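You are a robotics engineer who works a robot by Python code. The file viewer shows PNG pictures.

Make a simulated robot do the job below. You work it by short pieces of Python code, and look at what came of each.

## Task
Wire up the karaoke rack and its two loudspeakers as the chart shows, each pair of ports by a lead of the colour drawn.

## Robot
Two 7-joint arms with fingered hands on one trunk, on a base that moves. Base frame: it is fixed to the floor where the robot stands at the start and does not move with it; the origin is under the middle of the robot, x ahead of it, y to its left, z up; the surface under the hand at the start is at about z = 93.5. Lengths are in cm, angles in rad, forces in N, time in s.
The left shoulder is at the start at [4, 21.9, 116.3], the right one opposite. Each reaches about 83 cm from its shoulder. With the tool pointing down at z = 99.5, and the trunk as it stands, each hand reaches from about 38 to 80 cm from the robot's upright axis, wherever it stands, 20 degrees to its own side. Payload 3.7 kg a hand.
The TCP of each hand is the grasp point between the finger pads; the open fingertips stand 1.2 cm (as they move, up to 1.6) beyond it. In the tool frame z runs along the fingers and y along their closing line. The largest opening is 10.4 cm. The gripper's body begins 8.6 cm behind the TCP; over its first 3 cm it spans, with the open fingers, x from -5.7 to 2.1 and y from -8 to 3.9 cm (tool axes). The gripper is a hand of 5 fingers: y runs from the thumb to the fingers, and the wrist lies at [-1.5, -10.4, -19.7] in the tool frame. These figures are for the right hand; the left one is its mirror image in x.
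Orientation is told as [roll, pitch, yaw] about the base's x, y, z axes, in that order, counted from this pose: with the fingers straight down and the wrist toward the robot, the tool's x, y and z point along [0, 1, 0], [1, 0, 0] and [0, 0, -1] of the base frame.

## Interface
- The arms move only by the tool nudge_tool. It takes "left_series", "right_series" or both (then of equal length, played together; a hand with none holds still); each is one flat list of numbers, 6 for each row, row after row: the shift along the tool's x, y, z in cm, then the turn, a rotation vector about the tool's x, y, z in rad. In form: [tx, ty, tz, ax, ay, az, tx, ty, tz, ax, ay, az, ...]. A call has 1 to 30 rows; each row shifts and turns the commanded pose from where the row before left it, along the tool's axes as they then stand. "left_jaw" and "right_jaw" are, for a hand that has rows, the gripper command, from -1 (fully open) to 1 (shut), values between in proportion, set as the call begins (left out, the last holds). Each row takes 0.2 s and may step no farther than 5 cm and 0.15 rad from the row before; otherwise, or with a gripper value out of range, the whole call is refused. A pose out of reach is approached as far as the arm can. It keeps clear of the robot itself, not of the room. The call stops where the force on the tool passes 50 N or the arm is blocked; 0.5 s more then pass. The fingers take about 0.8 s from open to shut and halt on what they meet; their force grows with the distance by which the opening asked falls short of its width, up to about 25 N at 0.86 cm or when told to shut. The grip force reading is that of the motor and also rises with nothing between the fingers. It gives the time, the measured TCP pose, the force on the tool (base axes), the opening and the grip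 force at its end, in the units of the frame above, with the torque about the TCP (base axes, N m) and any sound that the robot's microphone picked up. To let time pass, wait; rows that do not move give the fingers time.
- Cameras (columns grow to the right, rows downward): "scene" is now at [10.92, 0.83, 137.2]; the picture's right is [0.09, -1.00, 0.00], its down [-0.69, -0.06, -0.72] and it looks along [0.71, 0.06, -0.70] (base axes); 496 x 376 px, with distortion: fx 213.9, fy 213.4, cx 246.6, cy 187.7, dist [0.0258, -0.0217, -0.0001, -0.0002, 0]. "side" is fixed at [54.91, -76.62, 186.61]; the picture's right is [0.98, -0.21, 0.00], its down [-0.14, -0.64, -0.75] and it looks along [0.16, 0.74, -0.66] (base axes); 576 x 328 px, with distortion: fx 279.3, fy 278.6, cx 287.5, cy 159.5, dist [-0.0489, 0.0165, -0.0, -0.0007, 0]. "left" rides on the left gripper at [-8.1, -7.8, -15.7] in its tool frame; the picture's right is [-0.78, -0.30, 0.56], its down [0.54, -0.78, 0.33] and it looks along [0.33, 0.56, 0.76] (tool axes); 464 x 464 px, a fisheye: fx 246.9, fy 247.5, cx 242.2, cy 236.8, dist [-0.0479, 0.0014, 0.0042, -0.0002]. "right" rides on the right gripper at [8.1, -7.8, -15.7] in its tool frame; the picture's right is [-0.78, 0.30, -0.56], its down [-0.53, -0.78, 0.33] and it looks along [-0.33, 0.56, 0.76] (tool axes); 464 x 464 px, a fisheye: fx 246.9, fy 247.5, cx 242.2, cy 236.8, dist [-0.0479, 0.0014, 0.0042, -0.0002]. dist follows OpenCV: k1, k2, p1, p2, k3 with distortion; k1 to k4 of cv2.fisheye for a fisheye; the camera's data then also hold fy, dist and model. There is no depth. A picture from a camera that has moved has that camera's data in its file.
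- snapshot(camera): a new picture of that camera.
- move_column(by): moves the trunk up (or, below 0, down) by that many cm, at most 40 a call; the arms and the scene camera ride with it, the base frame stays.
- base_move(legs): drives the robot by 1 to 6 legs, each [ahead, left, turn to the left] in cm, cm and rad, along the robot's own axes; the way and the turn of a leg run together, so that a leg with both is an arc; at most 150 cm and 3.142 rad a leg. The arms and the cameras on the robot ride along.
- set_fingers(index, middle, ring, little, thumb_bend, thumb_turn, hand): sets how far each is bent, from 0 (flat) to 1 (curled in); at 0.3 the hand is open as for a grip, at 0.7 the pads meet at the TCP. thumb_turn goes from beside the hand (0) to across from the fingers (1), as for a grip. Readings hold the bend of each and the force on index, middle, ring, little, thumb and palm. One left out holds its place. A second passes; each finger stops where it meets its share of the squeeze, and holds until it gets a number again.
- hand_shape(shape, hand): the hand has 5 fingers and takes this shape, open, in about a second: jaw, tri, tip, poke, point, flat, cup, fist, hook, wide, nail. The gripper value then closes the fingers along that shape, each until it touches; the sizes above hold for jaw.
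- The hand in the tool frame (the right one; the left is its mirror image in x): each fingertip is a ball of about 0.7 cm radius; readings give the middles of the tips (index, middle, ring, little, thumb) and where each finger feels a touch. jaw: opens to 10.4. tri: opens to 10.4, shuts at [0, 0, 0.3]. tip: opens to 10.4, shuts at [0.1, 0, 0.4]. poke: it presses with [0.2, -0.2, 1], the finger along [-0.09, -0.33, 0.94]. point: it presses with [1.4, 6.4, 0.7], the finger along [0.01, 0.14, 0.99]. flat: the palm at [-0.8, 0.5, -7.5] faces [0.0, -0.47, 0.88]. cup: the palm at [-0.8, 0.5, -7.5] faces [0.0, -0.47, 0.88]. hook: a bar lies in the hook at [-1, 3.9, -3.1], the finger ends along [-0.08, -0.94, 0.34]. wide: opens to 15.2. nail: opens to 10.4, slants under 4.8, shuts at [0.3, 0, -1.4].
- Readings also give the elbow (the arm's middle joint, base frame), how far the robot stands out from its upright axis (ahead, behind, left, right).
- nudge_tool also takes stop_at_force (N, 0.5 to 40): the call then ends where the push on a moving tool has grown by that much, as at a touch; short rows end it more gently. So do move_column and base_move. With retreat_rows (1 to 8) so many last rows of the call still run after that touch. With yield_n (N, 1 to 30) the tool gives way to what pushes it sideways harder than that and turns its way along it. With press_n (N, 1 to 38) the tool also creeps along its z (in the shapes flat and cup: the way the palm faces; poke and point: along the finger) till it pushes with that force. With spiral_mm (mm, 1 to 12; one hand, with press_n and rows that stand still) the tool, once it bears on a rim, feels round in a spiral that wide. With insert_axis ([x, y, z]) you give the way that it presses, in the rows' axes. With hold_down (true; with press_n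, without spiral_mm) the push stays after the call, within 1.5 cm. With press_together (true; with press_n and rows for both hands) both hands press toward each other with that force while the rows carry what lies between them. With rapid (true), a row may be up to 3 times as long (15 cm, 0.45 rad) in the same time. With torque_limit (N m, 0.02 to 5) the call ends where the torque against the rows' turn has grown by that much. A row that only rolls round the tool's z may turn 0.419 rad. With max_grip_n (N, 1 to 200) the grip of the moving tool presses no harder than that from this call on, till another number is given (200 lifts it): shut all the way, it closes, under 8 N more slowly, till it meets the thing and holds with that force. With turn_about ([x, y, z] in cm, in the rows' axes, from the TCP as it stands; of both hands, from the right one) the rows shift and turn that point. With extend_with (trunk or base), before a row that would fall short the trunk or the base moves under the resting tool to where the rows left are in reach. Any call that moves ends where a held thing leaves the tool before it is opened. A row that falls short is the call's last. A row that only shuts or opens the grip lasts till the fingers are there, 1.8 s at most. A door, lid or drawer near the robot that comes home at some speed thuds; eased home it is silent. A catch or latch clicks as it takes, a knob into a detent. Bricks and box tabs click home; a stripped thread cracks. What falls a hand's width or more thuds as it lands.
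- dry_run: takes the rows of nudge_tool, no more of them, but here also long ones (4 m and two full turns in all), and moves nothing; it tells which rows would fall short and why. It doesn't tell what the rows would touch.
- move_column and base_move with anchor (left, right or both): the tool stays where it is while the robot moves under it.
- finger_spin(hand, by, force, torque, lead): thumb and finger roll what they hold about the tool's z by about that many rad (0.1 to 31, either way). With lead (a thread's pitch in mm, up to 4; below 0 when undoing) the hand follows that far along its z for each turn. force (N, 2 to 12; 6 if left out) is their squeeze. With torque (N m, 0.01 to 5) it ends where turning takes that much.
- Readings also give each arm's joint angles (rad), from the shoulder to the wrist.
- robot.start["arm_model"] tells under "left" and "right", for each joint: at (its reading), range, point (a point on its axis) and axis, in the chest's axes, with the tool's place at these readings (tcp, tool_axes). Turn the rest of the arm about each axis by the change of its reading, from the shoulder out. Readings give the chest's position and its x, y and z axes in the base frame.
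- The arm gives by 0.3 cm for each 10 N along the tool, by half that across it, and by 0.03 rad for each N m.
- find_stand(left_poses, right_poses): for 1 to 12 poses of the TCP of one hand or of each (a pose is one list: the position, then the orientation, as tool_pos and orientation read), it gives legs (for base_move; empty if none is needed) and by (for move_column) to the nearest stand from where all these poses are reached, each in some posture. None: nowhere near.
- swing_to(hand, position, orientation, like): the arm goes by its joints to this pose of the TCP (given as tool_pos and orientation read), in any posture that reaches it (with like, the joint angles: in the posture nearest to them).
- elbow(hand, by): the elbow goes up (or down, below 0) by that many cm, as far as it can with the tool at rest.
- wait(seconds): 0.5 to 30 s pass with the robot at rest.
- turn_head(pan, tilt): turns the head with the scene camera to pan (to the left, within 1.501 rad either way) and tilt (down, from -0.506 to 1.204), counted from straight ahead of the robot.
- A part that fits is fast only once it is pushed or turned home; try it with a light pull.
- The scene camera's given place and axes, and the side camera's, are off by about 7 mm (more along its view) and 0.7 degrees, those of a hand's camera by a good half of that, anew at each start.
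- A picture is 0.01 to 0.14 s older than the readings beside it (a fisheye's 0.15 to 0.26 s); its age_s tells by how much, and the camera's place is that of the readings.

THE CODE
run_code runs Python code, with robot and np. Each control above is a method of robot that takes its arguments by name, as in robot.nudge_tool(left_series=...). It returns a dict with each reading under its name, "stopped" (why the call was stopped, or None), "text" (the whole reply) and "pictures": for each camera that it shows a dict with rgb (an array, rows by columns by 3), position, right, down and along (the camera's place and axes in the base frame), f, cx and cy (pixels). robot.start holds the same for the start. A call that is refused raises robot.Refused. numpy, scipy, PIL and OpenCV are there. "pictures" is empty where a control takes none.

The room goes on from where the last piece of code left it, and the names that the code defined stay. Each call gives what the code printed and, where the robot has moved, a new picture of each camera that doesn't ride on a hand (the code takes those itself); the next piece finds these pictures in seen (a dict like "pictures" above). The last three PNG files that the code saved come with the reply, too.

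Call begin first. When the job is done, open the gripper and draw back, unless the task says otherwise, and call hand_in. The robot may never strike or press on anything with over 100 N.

Request:
begin()

```text
The code runs in /workdir/runs/start0.
time_s: 0.0
left_tool_pos: [30.39, 19.63, 133.88]
left_orientation: [-0.002, -0.002, 0.001]
left_wrist_force: [0.3, -0.4, 0.9]
left_torque: [0.0, 0.01, 0.02]
left_gripper_width: 10.35
left_finger_force: 0.0
left_shape: jaw
left_bend: [0.3, 0.3, 0.3, 0.3, 0.3, 0.97]
left_finger forces: [0.0, 0.1, 0.0, 0.0, 0.0, 0.0]
left_fingertips: [[-0.52, 5.8, 0.33], [1.09, 5.87, 0.42], [2.78, 5.99, 0.0], [4.27, 5.73, -1.95], [0.08, -5.81, 0.16]]
left_joint angles: [0.079, 2.419, 0.918, 1.82, 2.269, -1.527, 0.838]
left_elbow: [3.13, 41.78, 141.29]
right_tool_pos: [50.27, -9.36, 124.67]
right_orientation: [0.0, 0.002, 0.001]
right_wrist_force: [-0.5, 0.3, 0.9]
right_torque: [0.0, -0.02, 0.0]
right_gripper_width: 10.36
right_finger_force: 0.1
right_shape: jaw
right_bend: [0.3, 0.3, 0.3, 0.3, 0.3, 0.97]
right_finger forces: [0.0, 0.0, 0.1, 0.1, 0.1, 0.0]
right_fingertips: [[0.59, 5.9, 0.23], [-1.08, 5.91, 0.43], [-2.83, 5.88, -0.02], [-4.3, 5.71, -1.87], [-0.01, -5.9, 0.22]]
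right_joint angles: [2.061, 0.471, -1.307, 1.531, -1.719, 1.756, -2.114]
right_elbow: [29.67, -34.32, 130.46]
trunk travel left (down, up): [-40.0, 7.1]
robot x, y, heading: [-0.29, -0.21, 0.001]
stands out: [57.9, 34.4, 49.6, 41.8]
chest position: [0.09, -0.05, 116.27]
chest axes: [[1.0, 0.0, -0.0012], [0.0, 1.0, -0.0005], [0.0012, 0.0005, 1.0]]
head pan, tilt: [0.087, 0.77]
at 0 s; pictures: scene, side
```

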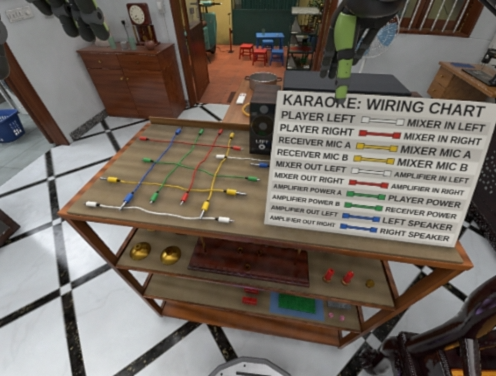

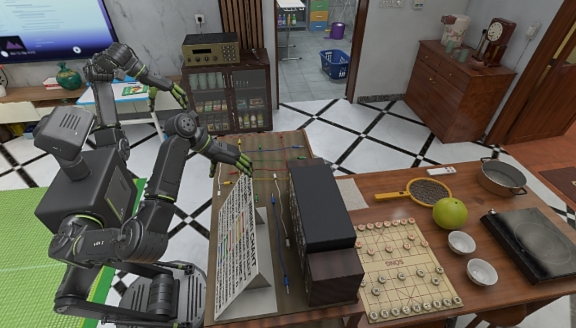

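```python
import cv2, numpy as np, json, time
from PIL import Image
def save(pic, name, s=2, crop=None):
    im = pic['rgb'] if isinstance(pic, dict) else pic
    if crop is not None:
        x0,y0,x1,y1 = crop
        im = im[y0:y1, x0:x1]
    im = cv2.resize(im, None, fx=s, fy=s, interpolation=cv2.INTER_CUBIC)
    Image.fromarray(im).save(name)
st = robot.start
print(st.keys())
print({k:(v if k!='rgb' else v.shape) for k,v in st['pictures']['scene'].items()})
print(st['arm_model'])
save(st['pictures']['scene'],'scene.png',3)
r = robot.snapshot(camera='left'); print(r.keys()); print(r['text'])
L = r['pictures']['left']
R = robot.snapshot(camera='right')['pictures']['right']
save(L,'l.png',2); save(R,'r.png',2)
print({k:(v if k!='rgb' else v.shape) for k,v in R.items()})
```

```text
dict_keys(['stopped', 'text', 'time_s', 'left_tool_pos', 'left_orientation', 'left_wrist_force', 'left_torque', 'left_gripper_width', 'left_finger_force', 'left_shape', 'left_bend', 'left_finger forces', 'left_fingertips', 'left_joint angles', 'left_elbow', 'right_tool_pos', 'right_orientation', 'right_wrist_force', 'right_torque', 'right_gripper_width', 'right_finger_force', 'right_shape', 'right_bend', 'right_finger forces', 'right_fingertips', 'right_joint angles', 'right_elbow', 'trunk travel left (down, up)', 'robot x, y, heading', 'stands out', 'chest position', 'chest axes', 'head pan, tilt', 'pictures', 'arm_model'])
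{'position': array([ 10.92,   0.83, 137.2 ]), 'right': array([ 8.730e-02, -9.962e-01,  4.000e-04]), 'down': array([-0.6939, -0.0611, -0.7174]), 'along': array([ 0.7147,  0.0623, -0.6966]), 'f': 213.9, 'cx': 246.6, 'cy': 187.7, 'fy': 213.4, 'dist': array([ 0.0258, -0.0217, -0.0001, -0.0002,  0.    ]), 'model': 'radial', 'age_s': 0.051, 'rgb': (376, 496, 3)}
{'left': {'at': [0.07889, 2.41938, 0.91839, 1.8209, 2.2684, -1.52699, 0.83758], 'range': [[-1.15192, 2.96706], [-0.40143, 2.56563], [-2.56563, 2.56563], [0.03491, 2.51327], [-2.86234, 2.86234], [-2.00713, 2.00713], [-3.00197, 3.00197]], 'point': [[3.87, 15.0, 0.07], [3.87, 21.86, 0.07], [3.29, 28.14, 7.19], [3.09, 41.62, 24.95], [8.5, 35.66, 30.14], [19.66, 20.89, 37.49], [22.98, 20.9, 33.1]], 'axis': [[0.0, -1.0, -0.0005], [0.9968, 0.0, 0.08], [0.06, -0.6607, -0.7483], [0.8242, 0.4557, -0.3363], [-0.5605, 0.7415, -0.3689], [-0.5917, -0.6702, -0.4481], [-0.6035, -0.0003, 0.7974]], 'slides': [False, False, False, False, False, False, False], 'tcp': [30.15, 19.4, 17.78], 'tool_axes': [[-0.0012, 1.0, -0.0005], [1.0, 0.0012, 0.0021], [0.0021, -0.0005, -1.0]]}, 'right': {'at': [2.06106, 0.47141, -1.3069, 1.53013, -1.71863, 1.75615, -2.11429], 'range': [[-1.15192, 2.96706], [-0.40143, 2.56563], [-2.56563, 2.56563], [0.03491, 2.51327], [-2.86234, 2.86234], [-2.00713, 2.00713], [-3.00197, 3.00197]], 'point': [[3.87, -15.12, 0.06], [3.87, -21.97, 0.05], [11.34, -26.3, 4.05], [29.31, -34.66, 14.26], [33.62, -27.76, 19.31], [39.5, -11.03, 28.35], [42.81, -11.02, 23.96]], 'axis': [[0.0, -1.0, -0.0005], [0.4719, 0.0004, -0.8817], [0.7855, -0.4543, 0.4202], [-0.56, -0.2329, 0.7951], [0.2951, 0.8407, 0.4541], [-0.6833, 0.5179, -0.5147], [0.6021, 0.0007, -0.7985]], 'slides': [False, False, False, False, False, False, False], 'tcp': [49.95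, -9.51, 8.64], 'tool_axes': [[0.0003, 1.0, 0.0011], [1.0, -0.0003, 0.0003], [0.0003, 0.0011, -1.0]]}}
dict_keys(['stopped', 'text', 'taken', 'pictures'])
taken
{'position': array([ 42.58,  -1.22, 140.51]), 'right': array([ 0.297 , -0.7761,  0.5564]), 'down': array([-0.7786, -0.5341, -0.3294]), 'along': array([ 0.5528, -0.3353, -0.7629]), 'f': 246.9, 'cx': 242.2, 'cy': 236.8, 'fy': 247.5, 'dist': array([-0.0479,  0.0014,  0.0042, -0.0002]), 'model': 'fisheye', 'age_s': 0.167, 'rgb': (464, 464, 3)}
at 0 s; pictures: scene.png, l.png, r.png
```

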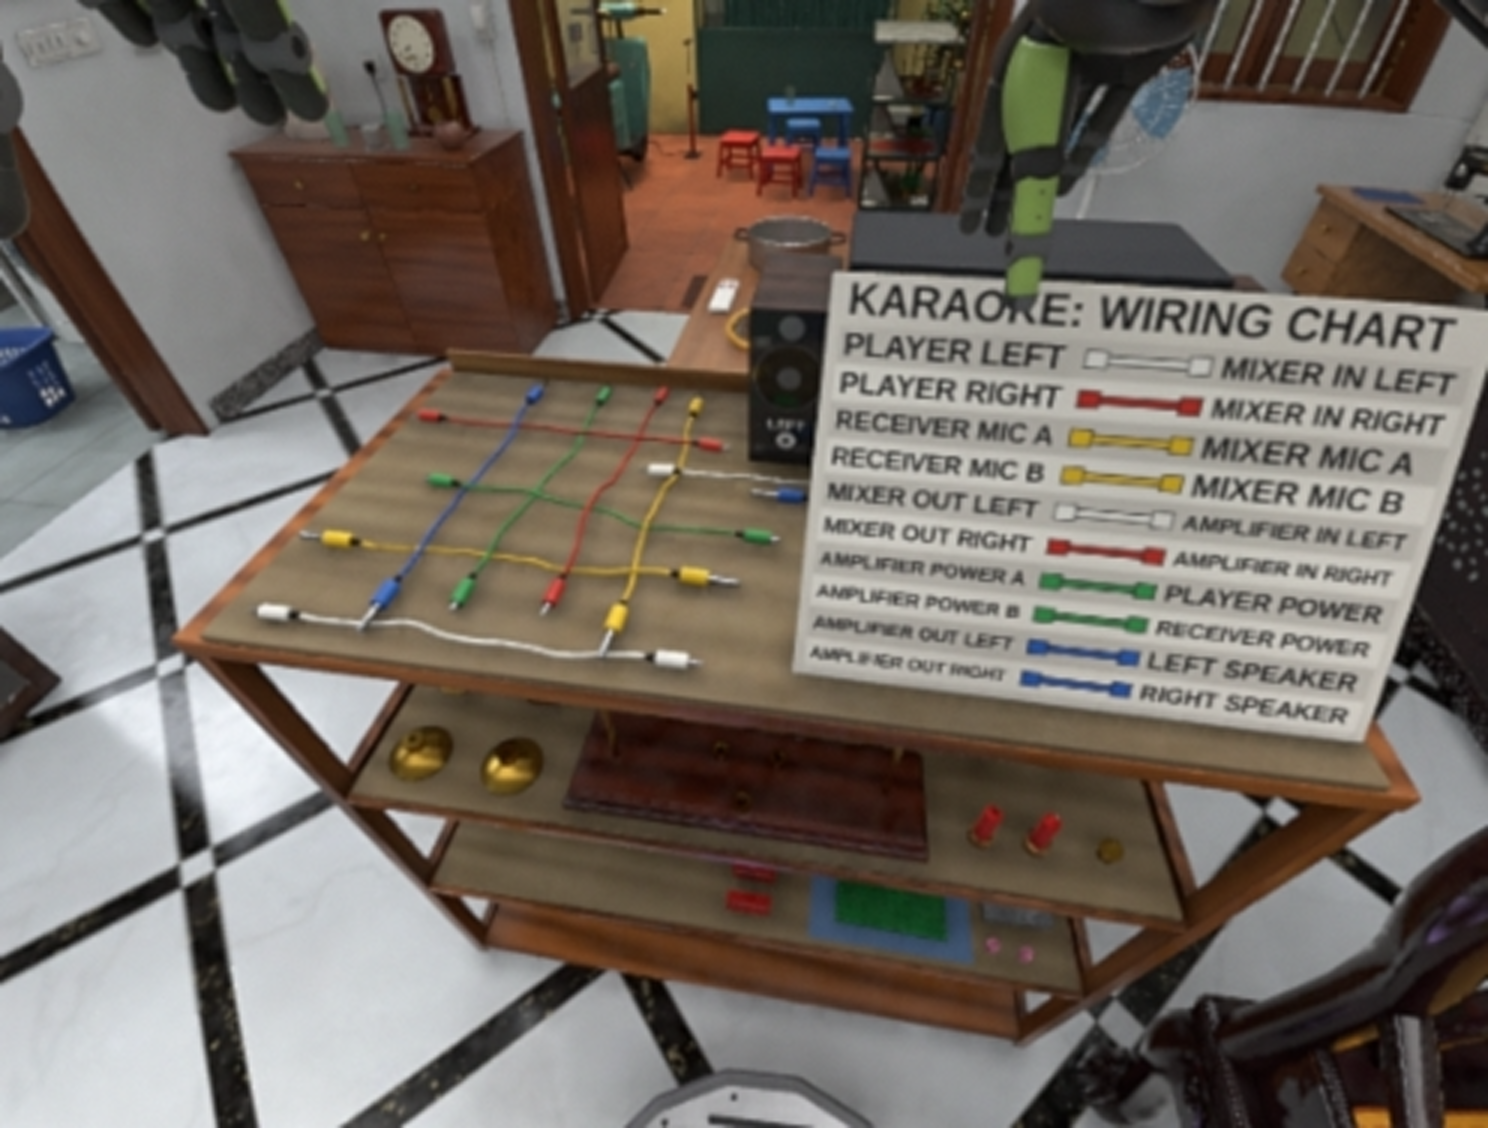

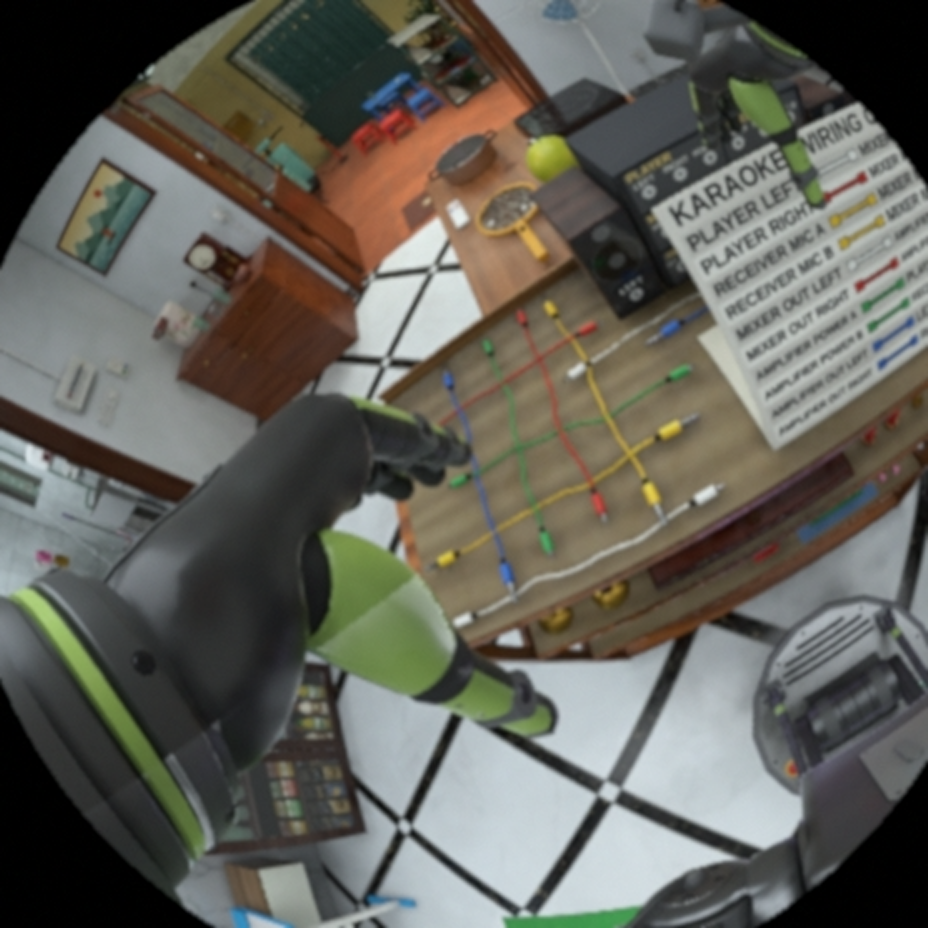

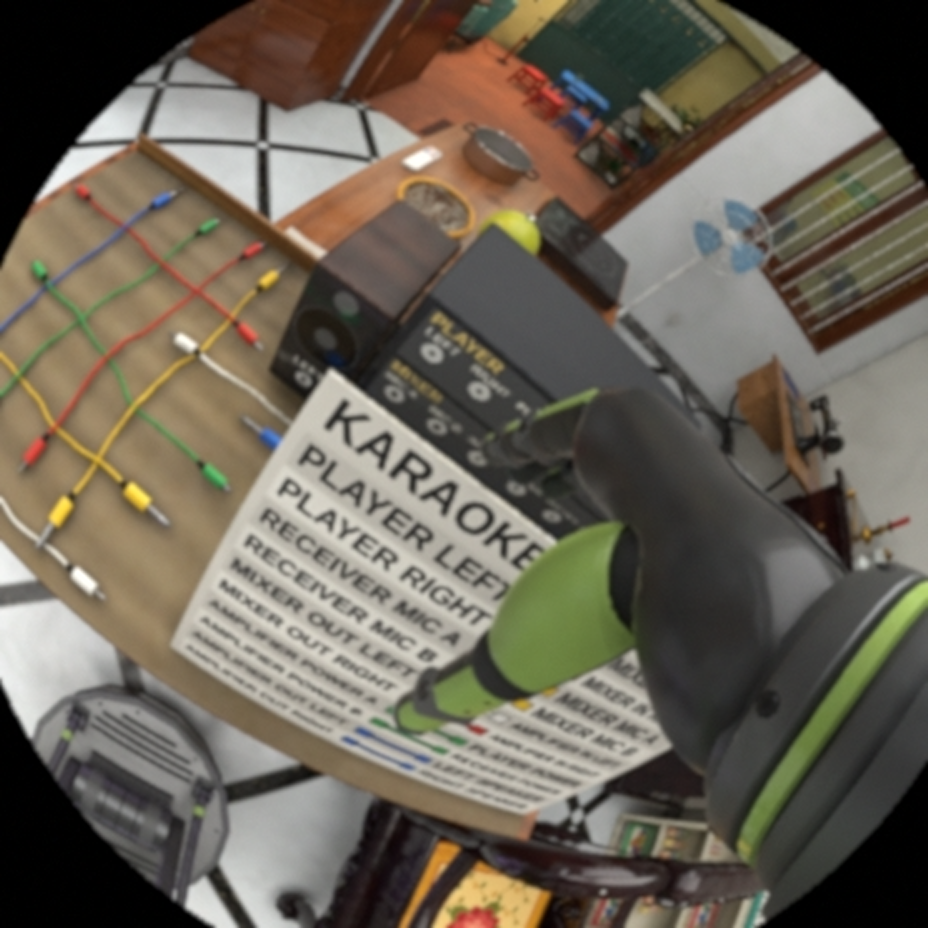

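```python
from scipy.spatial.transform import Rotation as Rot
def ray(pic,u,v):
    K=np.array([[pic['f'],0,pic['cx']],[0,pic.get('fy',pic['f']),pic['cy']],[0,0,1.]])
    p=np.array([[[u,v]]],float)
    if pic['model']=='fisheye':
        x=(u-pic['cx'])/pic['f']; y=(v-pic['cy'])/pic['fy']
        td=np.hypot(x,y); k=pic['dist']; t=td
        for i in range(20):
            f=t*(1+k[0]*t**2+k[1]*t**4+k[2]*t**6+k[3]*t**8)-td
            df=1+3*k[0]*t**2+5*k[1]*t**4+7*k[2]*t**6+9*k[3]*t**8
            t-=f/df
        d=np.array([np.sin(t)*x/max(td,1e-9),np.sin(t)*y/max(td,1e-9),np.cos(t)])
    else:
        q=cv2.undistortPoints(p,K,np.array(pic['dist'],float))[0,0]
        d=np.array([q[0],q[1],1.]); d/=np.linalg.norm(d)
    w=d[0]*np.array(pic['right'])+d[1]*np.array(pic['down'])+d[2]*np.array(pic['along'])
    return np.array(pic['position'],float), w/np.linalg.norm(w)
def proj(pic,P):
    P=np.asarray(P,float); sh=P.shape[:-1]; P=P.reshape(-1,3)
    M=np.array([pic['right'],pic['down'],pic['along']])
    c=(P-np.array(pic['position']))@M.T
    k=pic['dist']
    if pic['model']=='fisheye':
        r=np.hypot(c[:,0],c[:,1]); t=np.arctan2(r,c[:,2])
        td=t*(1+k[0]*t**2+k[1]*t**4+k[2]*t**6+k[3]*t**8)
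        x=td*c[:,0]/np.maximum(r,1e-9); y=td*c[:,1]/np.maximum(r,1e-9)
    else:
        a=c[:,0]/c[:,2]; b=c[:,1]/c[:,2]; r2=a*a+b*b
        g=1+k[0]*r2+k[1]*r2**2+k[4]*r2**3
        x=a*g+2*k[2]*a*b+k[3]*(r2+2*a*a); y=b*g+k[2]*(r2+2*b*b)+2*k[3]*a*b
    return np.stack([pic['cx']+pic['f']*x,pic['cy']+pic['fy']*y],-1).reshape(sh+(2,))
def onplane(pic,u,v,val,ax=2):
    o,d=ray(pic,u,v); return o+d*(val-o[ax])/d[ax]
def tri(obs):
    A=np.zeros((3,3)); b=np.zeros(3); rs=[]
    for pic,u,v in obs:
        o,d=ray(pic,u,v); M=np.eye(3)-np.outer(d,d); A+=M; b+=M@o; rs.append((o,M))
    P=np.linalg.solve(A,b)
    return P,[round(float(np.linalg.norm(M@(P-o))),2) for o,M in rs]
np.set_printoptions(precision=2,suppress=True,linewidth=160)
S0=st['pictures']['scene']; D0=st['pictures']['side']; L0=L; R0=R
save(D0,'side.png',6,(180,110,400,328))
def px(u,v,s): return ((u+.5)/s-.5,(v+.5)/s-.5)
print('chart top-left',tri([(S0,*px(833,272,3)),(L0,*px(655,208,2)),(R0,*px(330,368,2))]))
print('chart bot-left',tri([(S0,*px(793,670,3)),(L0,*px(776,447,2)),(R0,*px(171,647,2))]))
print('chart bot-right',onplane(S0,*px(1362,741,3),93.5))
print('rack top front-left',tri([(S0,*px(850,268,3)),(L0,*px(612,178,2)),(R0,*px(430,296,2))]))
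print('player left',tri([(L0,*px(649,191,2)),(R0,*px(432,352,2))]))
print('left speaker port',tri([(S0,*px(786,440,3)),(L0,*px(636,294,2)),(R0,*px(304,380,2))]))
print('yellow plug',tri([(S0,*px(617,618,3)),(L0,*px(652,494,2)),(R0,*px(61,511,2))]))
print('white plug',tri([(S0,*px(672,659,3)),(L0,*px(705,494,2)),(R0,*px(85,581,2))]))
for n,u,v in [('tbl FL',178,640),('tbl FR',1418,800),('tbl BL',448,368)]:
    print(n,onplane(S0,*px(u,v,3),93.5))
```

```text
chart top-left (array([ 56.72,  -0.82, 121.05]), [0.67, 0.21, 0.58])
chart bot-left (array([41.62,  0.05, 96.19]), [0.68, 0.27, 0.51])
chart bot-right [ 40.64 -43.94  93.5 ]
rack top front-left (array([ 71.51,  -3.01, 116.04]), [0.68, 0.52, 0.52])
player left (array([ 68.26,  -5.18, 114.2 ]), [0.17, 0.17])
left speaker port (array([70.22,  2.  , 98.57]), [0.89, 0.62, 0.47])
yellow plug (array([45.7 , 15.28, 96.06]), [0.89, 0.44, 0.45])
white plug (array([42.06,  9.91, 95.79]), [0.81, 0.42, 0.43])
tbl FL [42.07 52.41 93.5 ]
tbl FR [ 35.96 -45.28  93.5 ]
tbl BL [91.89 49.49 93.5 ]
at 0 s; pictures: side.png
```

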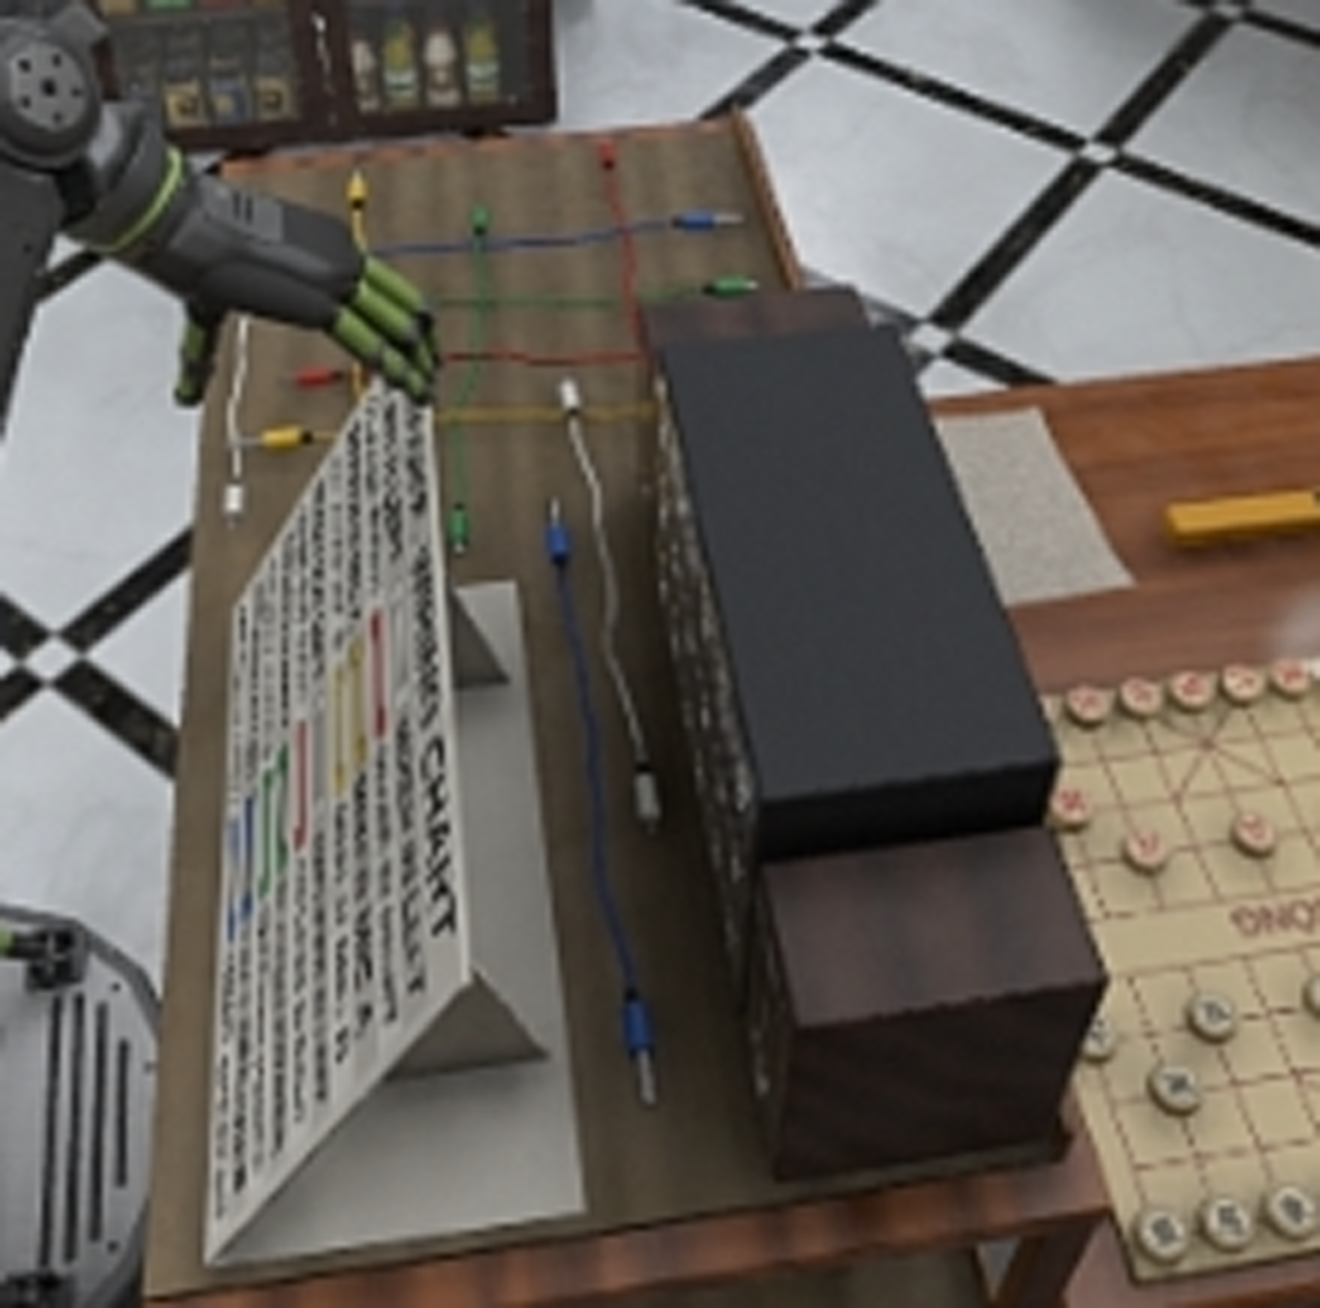

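```python
RB=np.array([[0,1,0],[1,0,0],[0,0,-1.]]).T
def rpy2R(o): return Rot.from_euler('xyz',o).as_matrix()@RB
def R2rpy(R): return Rot.from_matrix(R@RB.T).as_euler('xyz')
cur=dict(st)
def upd(r):
    for k,v in r.items():
        if k not in('pictures',): cur[k]=v
    return r
def pose(h): return np.array(cur[h+'_tool_pos'],float), rpy2R(cur[h+'_orientation'])
def mkrows(p0,R0,wps,step=3.0,astep=0.12):
    rows=[]; p,R=p0.copy(),R0.copy()
    for (p1,R1) in wps:
        p1=np.array(p1,float); R1=R if R1 is None else R1
        rv=Rot.from_matrix(R.T@R1).as_rotvec()
        n=int(max(1,np.ceil(np.linalg.norm(p1-p)/step-1e-6),np.ceil(np.linalg.norm(rv)/astep-1e-6)))
        dp=(p1-p)/n; dR=Rot.from_rotvec(rv/n).as_matrix()
        for i in range(n):
            rows.append(list(R.T@dp)+list(rv/n)); p=p+dp; R=R@dR
    return rows
def flat(rows): return [float(x) for r in rows for x in r]
def brief(h):
    print(h,'p',np.array(cur[h+'_tool_pos']),'o',np.round(cur[h+'_orientation'],3).tolist(),'F',cur[h+'_wrist_force'],'w',cur[h+'_gripper_width'],'g',cur[h+'_finger_force'],'el',cur[h+'_elbow'],'stop',cur['stopped'])
def path(h,wps,step=3.0,astep=0.12,jaw=None,quiet=False,**kw):
    p0,R0=pose(h); rows=mkrows(p0,R0,wps,step,astep)
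    for i in range(0,len(rows),30):
        a={h+'_series':flat(rows[i:i+30])}
        if jaw is not None: a[h+'_jaw']=float(jaw)
        r=upd(robot.nudge_tool(**a,**kw))
        if r['stopped']: break
    if not quiet: brief(h)
    return r
def goto(h,p,R=None,**kw):
    if R is not None and np.shape(R)==(3,): R=rpy2R(R)
    return path(h,[(p,R)],**kw)
def dry(h,wps):
    p0,R0=pose(h); rows=[];p,R=p0,R0
    for p1,R1 in wps:
        if R1 is None: R1=R
        if np.shape(R1)==(3,): R1=rpy2R(R1)
        p1=np.array(p1,float)
        rows.append(list(R.T@(p1-p))+list(Rot.from_matrix(R.T@R1).as_rotvec())); p,R=p1,R1
    r=robot.dry_run(**{h+'_series':flat(rows)}); print(r['text']); return r
PICS=[]
def snap(c):
    p=robot.snapshot(camera=c)['pictures'][c]; p=dict(p); p['cam']=c
    if c in('left','right'): p['tp'],p['tR']=pose(c)
    p['id']=len(PICS); PICS.append(p); return p
dry('right',[((50,-9.4,130),None),((66,-24,128),(0,0,0))])
r=path('right',[((50,-9.4,130),None),((66,-24,128),rpy2R((0,0,0)))])
print(r['text']); print(list(r['pictures'].keys()))
upd(robot.wait(seconds=0.5))
a=snap('right'); save(a,'r.png',3)
```

```text
every row is in reach
right fingertips at the last pose, as now bent (base frame): [[71.6, -23.5, 127.9], [71.7, -25.2, 127.8], [71.7, -26.9, 128.2], [71.5, -28.4, 130.1], [59.9, -24.1, 128.0]]
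right p [ 65.97 -24.17 128.2 ] o [0.0, 0.004, 0.001] F [0.8, 0.2, -0.3] w 10.38 g 0.0 el [30.75, -28.05, 132.26] stop None
time_s: 3.1
left_tool_pos: [30.39, 19.62, 133.88]
left_orientation: [-0.002, 0.0, 0.001]
left_wrist_force: [0.4, 0.9, -0.7]
left_torque: [-0.02, -0.04, 0.01]
left_gripper_width: 10.35
left_finger_force: 0.1
left_shape: jaw
left_bend: [0.3, 0.3, 0.3, 0.3, 0.3, 0.97]
left_finger forces: [0.1, 0.0, 0.0, 0.1, 0.0, 0.1]
left_fingertips: [[-0.52, 5.8, 0.33], [1.09, 5.87, 0.42], [2.78, 5.99, 0.0], [4.27, 5.73, -1.95], [0.08, -5.81, 0.16]]
left_joint angles: [0.08, 2.419, 0.918, 1.82, 2.271, -1.529, 0.838]
left_elbow: [3.09, 41.73, 140.92]
right_tool_pos: [65.97, -24.17, 128.2]
right_orientation: [0.0, 0.004, 0.001]
right_wrist_force: [0.8, 0.2, -0.3]
right_torque: [-0.02, 0.01, 0.01]
right_gripper_width: 10.38
right_finger_force: 0.0
right_shape: jaw
right_bend: [0.3, 0.3, 0.3, 0.3, 0.3, 0.97]
right_finger forces: [0.1, 0.1, 0.0, 0.1, 0.0, 0.0]
right_fingertips: [[0.59, 5.9, 0.23], [-1.08, 5.91, 0.43], [-2.83, 5.88, -0.02], [-4.3, 5.71, -1.87], [-0.01, -5.9, 0.22]]
right_joint angles: [2.094, 0.255, -1.407, 0.407, -1.74, 1.515, -2.993]
right_elbow: [30.75, -28.05, 132.26]
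right joints allow a turn about the tool's z of: [0.524, 0.0]
trunk travel left (down, up): [-40.0, 7.1]
robot x, y, heading: [-0.29, -0.21, 0.001]
stands out: [73.6, 34.4, 49.6, 33.9]
chest position: [0.27, 0.07, 116.14]
chest axes: [[1.0, 0.0, -0.0017], [0.0, 1.0, -0.0004], [0.0017, 0.0004, 1.0]]
head pan, tilt: [0.087, 0.77]
[]
at 4 s; pictures: scene, side, r.png
```

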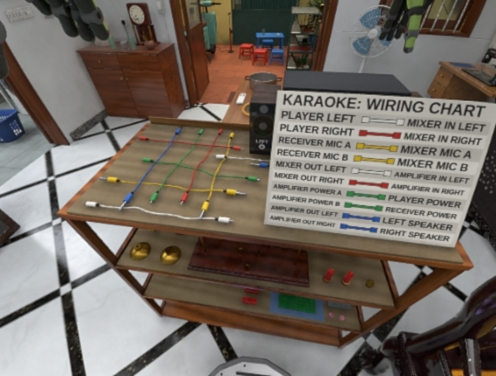

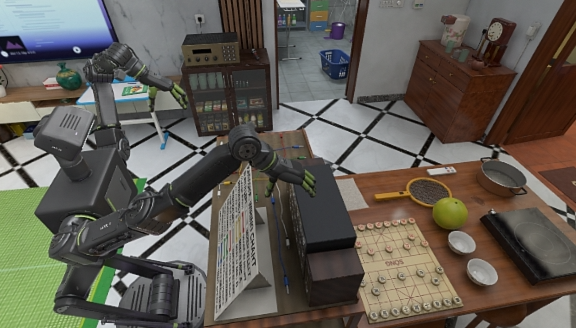

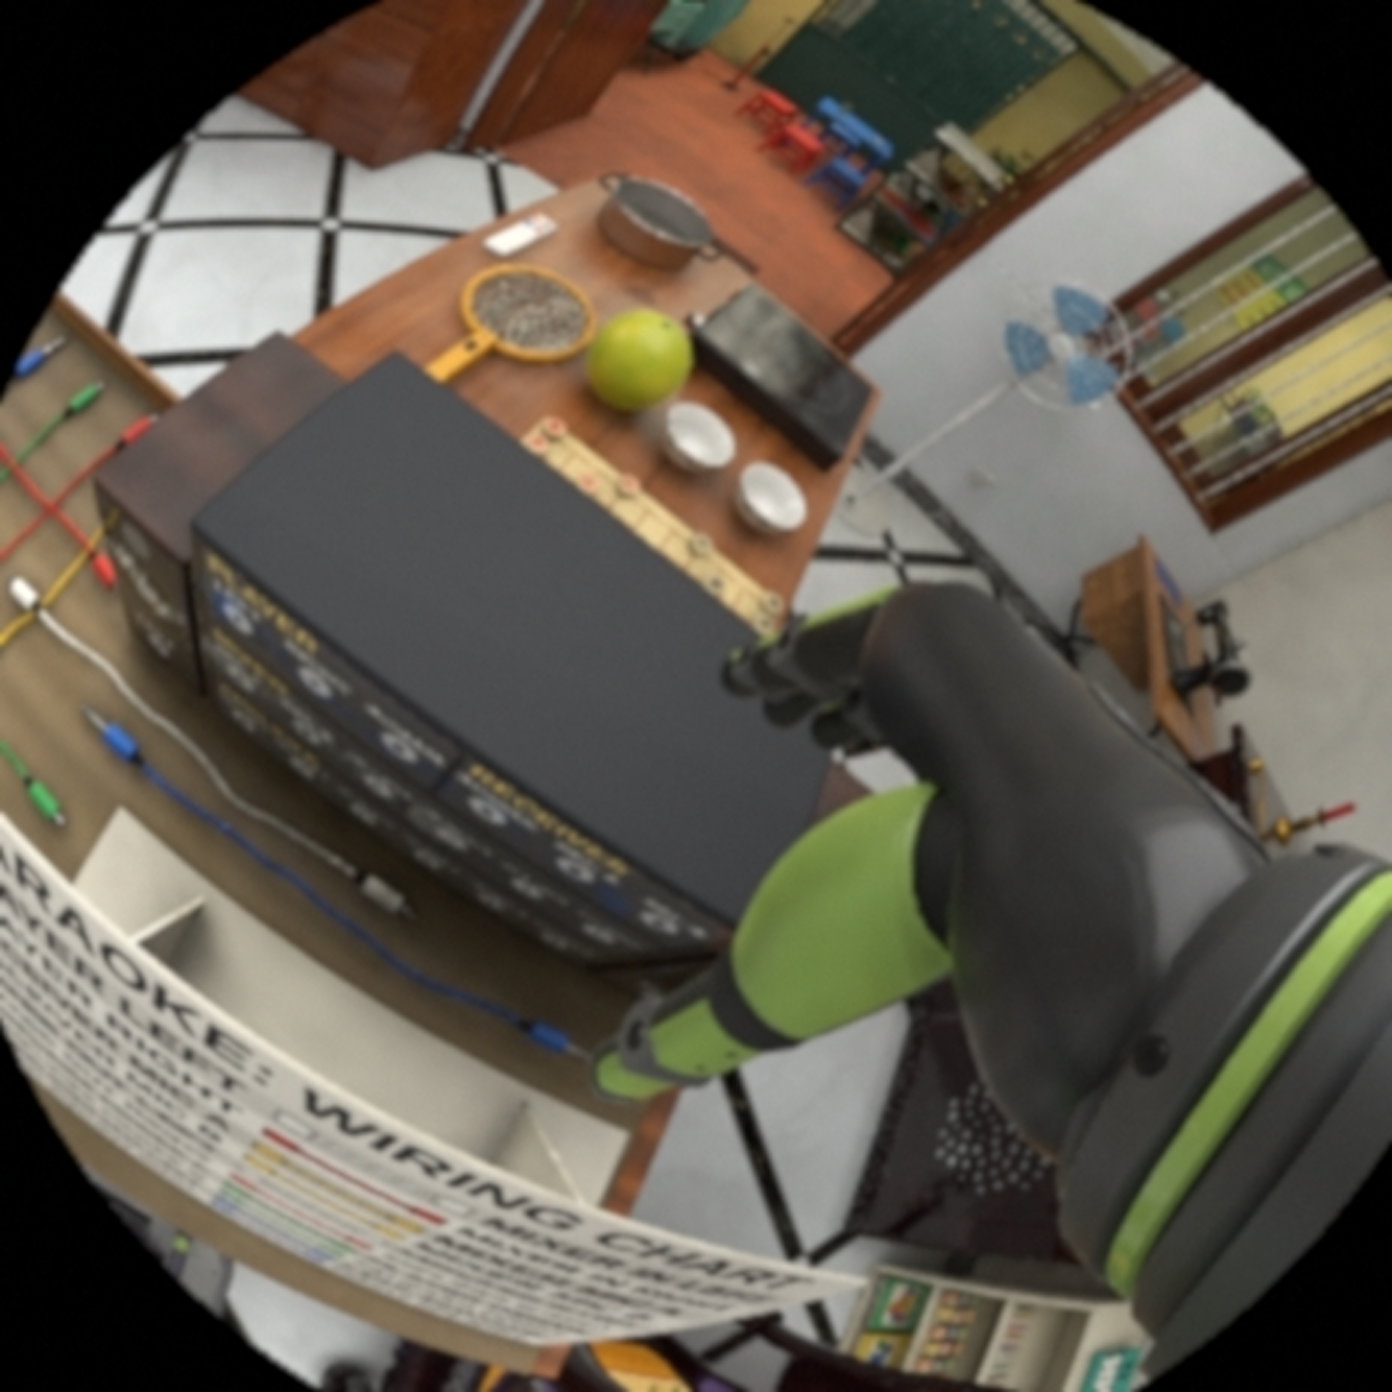

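```python
goto('right',(58,-30,128),(0,-0.3,0))
upd(robot.wait(seconds=0.5)); a=snap('right'); save(a,'r.png',3)
r=dry('left',[((45,22,125),(0,0,-0.5)),((57,17,106),(0,-0.35,-1.0))])
```

```text
right p [ 57.64 -30.13 128.05] o [0.0, -0.301, -0.005] F [-0.1, -0.3, -0.6] w 10.38 g 0.1 el [22.33, -45.58, 126.72] stop None
every row is in reach
left fingertips at the last pose, as now bent (base frame): [[59.3, 12.1, 107.7], [60.8, 12.9, 107.7], [62.3, 13.8, 108.1], [63.0, 15.4, 109.8], [53.9, 21.7, 103.8]]
at 6 s; pictures: scene, side, r.png
```

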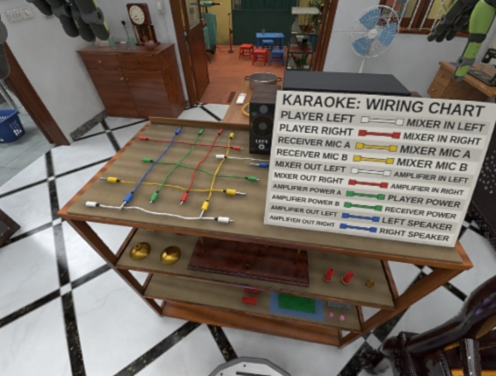

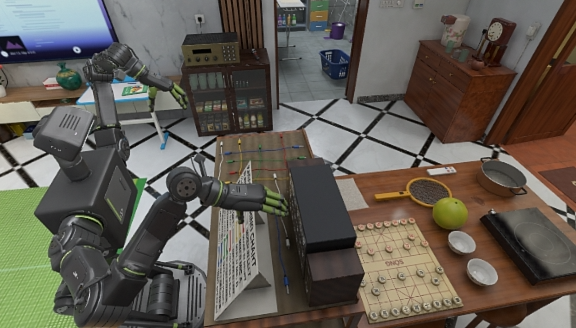

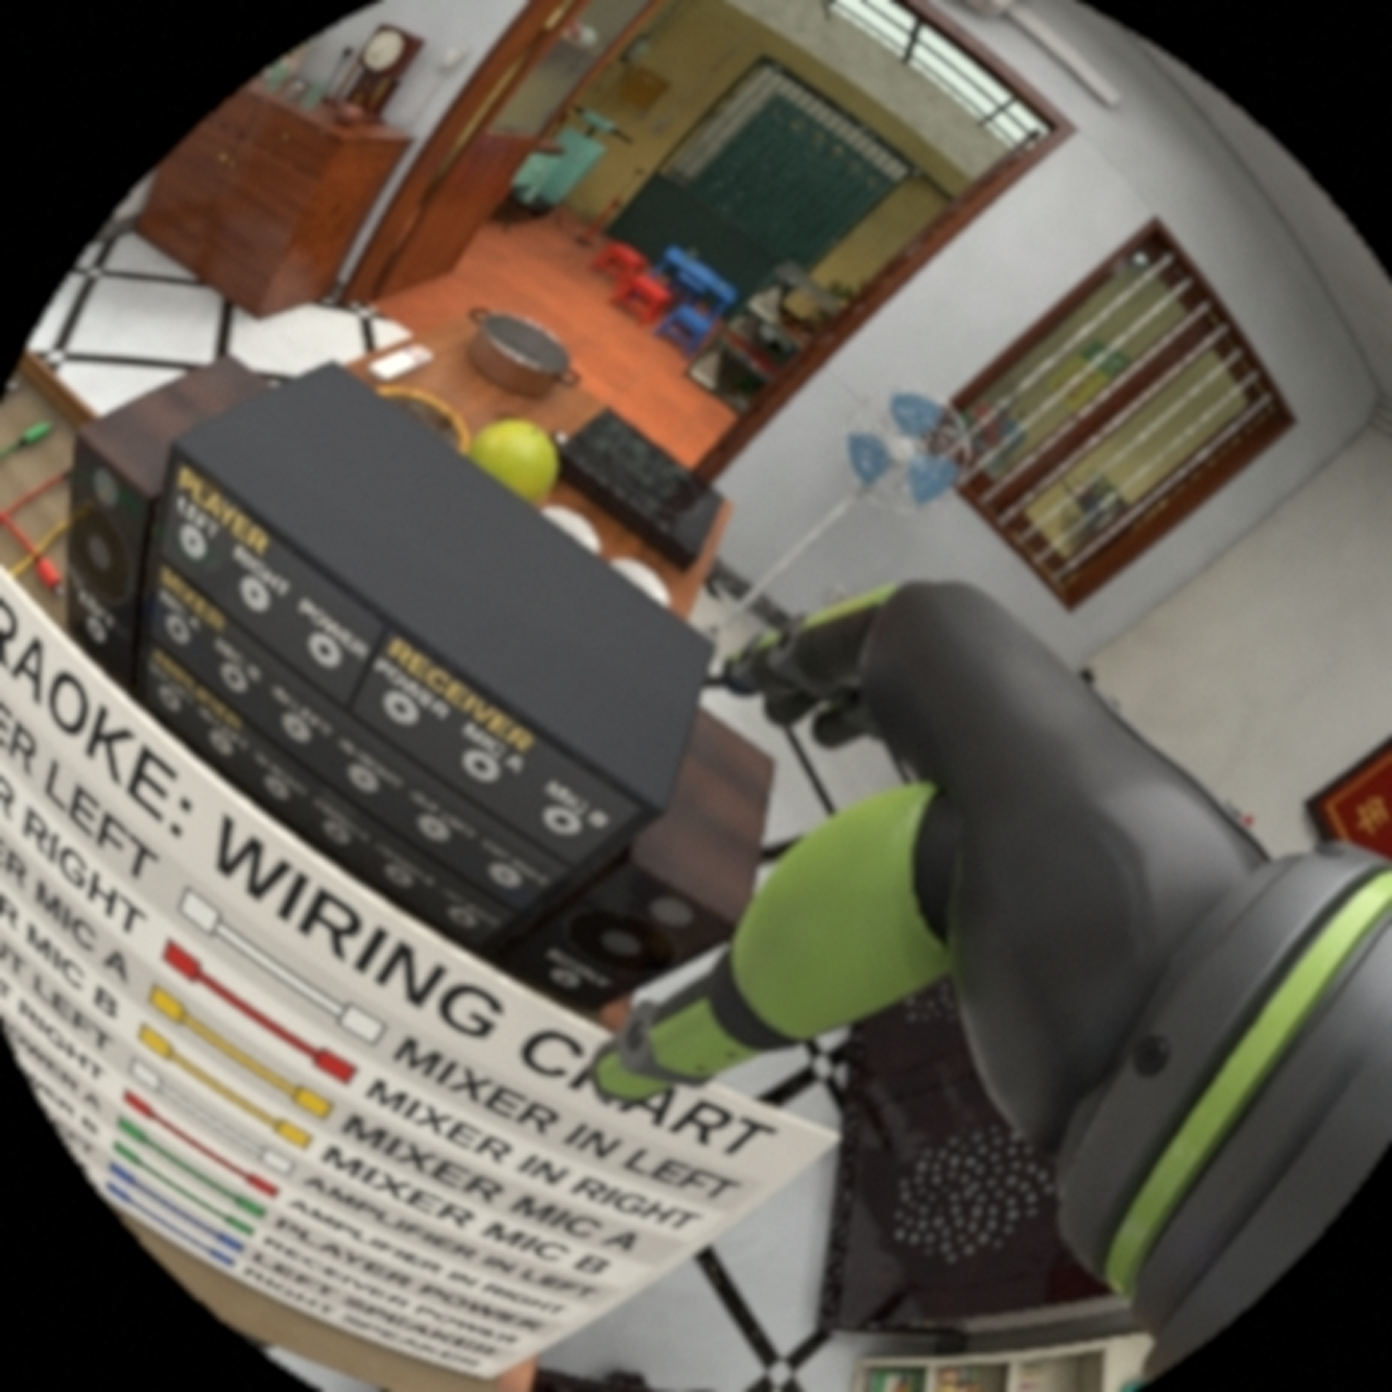

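```python
A,B=PICS[0],PICS[1]
def T3(*o): 
    P,e=tri([(p,*px(u,v,s)) for p,u,v,s in o]); return P,e
print('chart TR',T3((A,868,1283,3),(B,840,1137,3)))
print('chart BR',T3((A,535,1343,3),(B,497,1377,3),(S0,1362,741,3)))
print('rack TFL',T3((A,193,521,3),(B,171,447,3),(R0,430,296,2)))
print('rack TBL',T3((A,398,352,3),(B,334,364,3),(R0,490,224,2)))
print('rack TFR',onplane(B,*px(660,812,3),117.3),'TBR',onplane(B,*px(716,636,3),117.3))
print('P left',T3((A,237,621,3),(B,192,541,3),(R0,432,352,2)))
print('P right',T3((A,315,684,3),(B,255,595,3),(R0,480,390,2)))
print('R power',T3((A,487,812,3),(B,401,708,3)))
print('R micA',T3((A,573,868,3),(B,482,766,3)))
print('R micB',T3((A,657,918,3),(B,562,820,3)))
for n,u,v in [('M1',177,627),('M6',505,874),('A1',171,698),('A6',463,917),('SL',97,628),('SR',566,977)]:
    print(n,onplane(B,*px(u,v,3),69.8,0))
print('base BL',onplane(A,*px(120,808,3),94.5),'base BR',onplane(A,*px(632,1130,3),94.5))
print('gusset L',onplane(A,*px(203,902,3),94.5),'gusset R',onplane(A,*px(522,1103,3),94.5))
print('green plug',T3((A,42,798,3),(R0,213,475,2),(S0,757,537,3)))
print('blue plug',T3((A,118,741,3),(R0,270,440,2)))
```

```text
chart TR (array([ 54.05, -41.71, 121.07]), [0.02, 0.02])
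chart BR (array([ 39.22, -41.06,  95.66]), [0.51, 0.19, 0.53])
rack TFL (array([ 70.59,  -2.49, 116.46]), [0.2, 0.06, 0.16])
rack TBL (array([ 85.75,  -3.11, 115.87]), [0.06, 0.16, 0.18])
rack TFR [ 67.88 -33.18 117.3 ] TBR [ 82.9  -34.06 117.3 ]
P left (array([ 70.05,  -5.64, 112.21]), [0.08, 0.11, 0.06])
P right (array([ 69.81, -10.65, 112.15]), [0.05, 0.06, 0.03])
R power (array([ 69.09, -20.53, 112.36]), [0.04, 0.04])
R micA (array([ 69.01, -25.47, 112.04]), [0.1, 0.1])
R micB (array([ 68.87, -30.45, 111.87]), [0.06, 0.06])
M1 [ 69.8   -5.81 105.72]
M6 [ 69.8  -30.77 103.29]
A1 [69.8  -5.94 98.66]
A6 [ 69.8  -30.86  95.62]
SL [69.8   1.65 99.61]
SR [ 69.8  -39.76  94.71]
base BL [60.75 -0.4  94.5 ] base BR [ 58.47 -42.35  94.5 ]
gusset L [59.04 -8.7  94.5 ] gusset R [ 57.43 -33.7   94.5 ]
green plug (array([57.39,  4.2 , 95.96]), [0.46, 0.58, 0.92])
blue plug (array([64.16,  2.07, 94.91]), [0.14, 0.14])
at 6 s; pictures: none, as the robot has not moved
```

```python
Rc=rpy2R((0,0.524,-0.058))
edge=np.array([55.3,-21.2,121.0])
pre=edge-Rc[:,2]*4
r=dry('right',[((56,-24,130),None),(pre,Rc),(edge+Rc[:,2]*3.5,Rc)])
```

```text
right hand would fall short: row 2 (row 2: joint 7 at its end (1 is at the shoulder); short by 0.4 cm and 0.052 rad; another posture of the arm reaches the last pose; with extend_with the robot looks for a place from which the rows are in reach)
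right fingertips at the last pose, as now bent (base frame): [[58.6, -20.6, 114.7], [58.6, -22.3, 114.6], [58.7, -24.0, 114.9], [59.4, -25.5, 116.6], [48.5, -20.6, 120.6]]
at 6 s; pictures: scene, side
```

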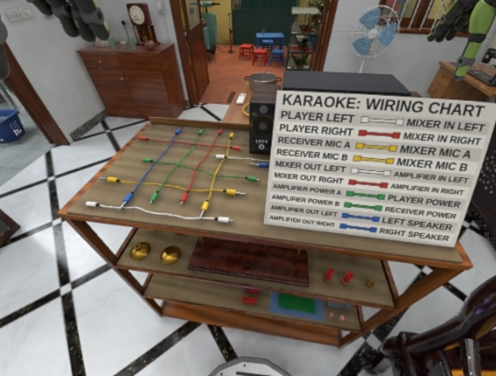

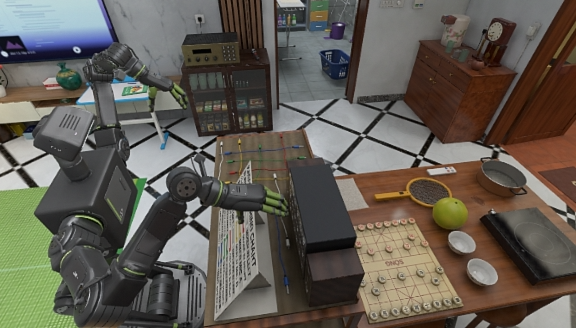

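```python
from scipy.optimize import least_squares
AM=st['arm_model']
def fk(h,q):
    m=AM[h]; Rr=np.eye(3); t=np.zeros(3); pts=[]
    for i in range(7):
        a=np.array(m['axis'][i]); a=a/np.linalg.norm(a); p=np.array(m['point'][i])
        pts.append(Rr@p+t)
        Ri=Rot.from_rotvec(a*(q[i]-m['at'][i])).as_matrix()
        t=Rr@(p-Ri@p)+t; Rr=Rr@Ri
    return Rr@np.array(m['tcp'])+t, Rr@np.array(m['tool_axes']).T, np.array(pts)
def chest(): return np.array(cur['chest position']), np.array(cur['chest axes']).T
def fkw(h,q,ch=None):
    c,C=chest() if ch is None else ch
    p,R,pts=fk(h,q); return c+C@p, C@R, c+pts@C.T
def ik(h,p,R,q0,ch=None,w=0.02):
    lo,hi=np.array(AM[h]['range']).T; q0=np.clip(q0,lo+1e-3,hi-1e-3)
    def f(q):
        a,b,_=fkw(h,q,ch)
        return np.r_[a-p,20*Rot.from_matrix(R.T@b).as_rotvec(),w*(q-q0)]
    s=least_squares(f,q0,bounds=(lo,hi)); return s.x,np.linalg.norm(s.fun[:6])
def iks(h,p,R,n=25,ch=None,seed=0):
    lo,hi=np.array(AM[h]['range']).T; rg=np.random.default_rng(seed); out=[]
    for i in range(n):
        q,e=ik(h,np.array(p,float),R,rg.uniform(lo,hi),ch,w=0.005)
        if e<0.2: out.append((float(np.min(np.minimum(q-lo,hi-q))),q,fkw(h,q,ch)[2][3]))
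    out.sort(key=lambda x:-x[0]); return out
upd(robot.move_column(by=5))
print(cur['chest position'],cur['trunk travel left (down, up)'])
for h in('left','right'):
    print(fkw(h,cur[h+'_joint angles'])[0],pose(h)[0],cur[h+'_joint angles'])
for m,q,e in iks('right',edge+Rc[:,2]*3.5,Rc): print(round(m,2),q,e)
r=dry('right',[((56,-24,130),None),(pre,Rc),(edge+Rc[:,2]*3.5,Rc)])
```

```text
[0.17, -0.12, 121.31] [-45.0, 2.1]
[ 30.28  19.34 139.  ] [ 30.36  19.5  138.86] [0.082, 2.417, 0.916, 1.824, 2.269, -1.527, 0.838]
[ 57.53 -30.12 133.02] [ 57.64 -30.11 132.91] [2.065, 0.902, -1.367, 1.492, -1.84, 1.398, -2.555]
0.31 [ 2.01  0.54 -1.73  1.13 -1.33  1.7  -2.51] [ 29.63 -36.84 133.09]
0.28 [ 1.99  0.55 -1.68  1.13 -1.37  1.72 -2.5 ] [ 29.84 -36.91 132.51]
0.05 [ 1.74  0.52 -1.19  1.13 -1.72  1.96 -2.5 ] [ 32.   -36.18 126.81]
0.0 [ 2.38 -0.3   2.57  1.13 -2.51 -1.33 -0.3 ] [ 26.44 -13.64 142.26]
0.0 [ 2.29 -0.4   2.33  1.13  0.86  1.42  2.74] [ 27.32 -11.06 139.96]
0.0 [ 1.69  0.5  -1.09  1.13  1.34 -2.01  0.63] [ 32.45 -35.67 125.65]
0.0 [ 1.69  0.5  -1.09  1.13  1.34 -2.01  0.63] [ 32.45 -35.67 125.65]
0.0 [ 1.69  0.5  -1.09  1.13  1.34 -2.01  0.63] [ 32.45 -35.67 125.65]
0.0 [ 1.69  0.5  -1.09  1.13  1.34 -2.01  0.63] [ 32.45 -35.67 125.65]
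0.0 [ 2.29 -0.4   2.32  1.13 -2.28 -1.42 -0.4 ] [ 27.33 -11.07 139.95]
every row is in reach
right fingertips at the last pose, as now bent (base frame): [[58.6, -20.6, 114.8], [58.5, -22.3, 114.7], [58.6, -24.0, 115.0], [59.3, -25.5, 116.7], [48.5, -20.7, 120.7]]
at 7 s; pictures: scene, side
```

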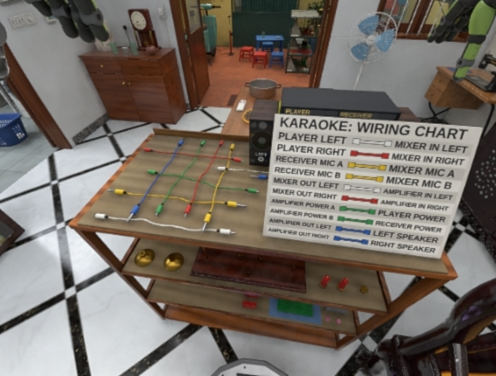

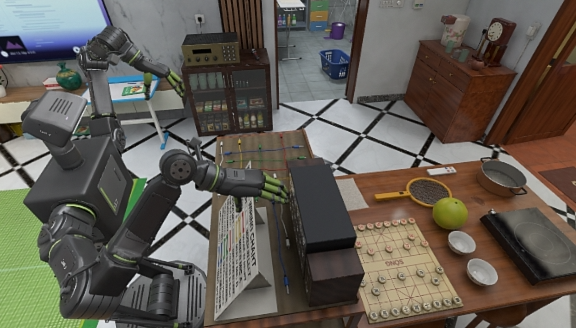

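```python
path('right',[((56,-24,131),None),(pre,Rc)])
upd(robot.wait(seconds=0.5)); a=snap('right'); 
goto('right',edge+Rc[:,2]*3.5,Rc,step=1.0,stop_at_force=5)
upd(robot.wait(seconds=0.5)); b=snap('right'); save(np.hstack([a['rgb'],b['rgb']]),'r.png',2); brief('right')
```

```text
right p [ 57.46 -21.28 124.66] o [0.0, 0.523, -0.058] F [0.5, 1.2, -0.2] w 10.38 g 0.0 el [32.03, -29.11, 134.0] stop None
right p [ 53.56 -21.   117.69] o [0.0, 0.523, -0.058] F [1.0, -1.0, -0.5] w 10.38 g 0.1 el [30.67, -36.85, 129.79] stop None
right p [ 53.56 -21.   117.71] o [0.0, 0.523, -0.058] F [0.2, 0.7, -0.5] w 10.38 g 0.1 el [30.67, -36.85, 129.79] stop None
at 15 s; pictures: scene, side, r.png
```

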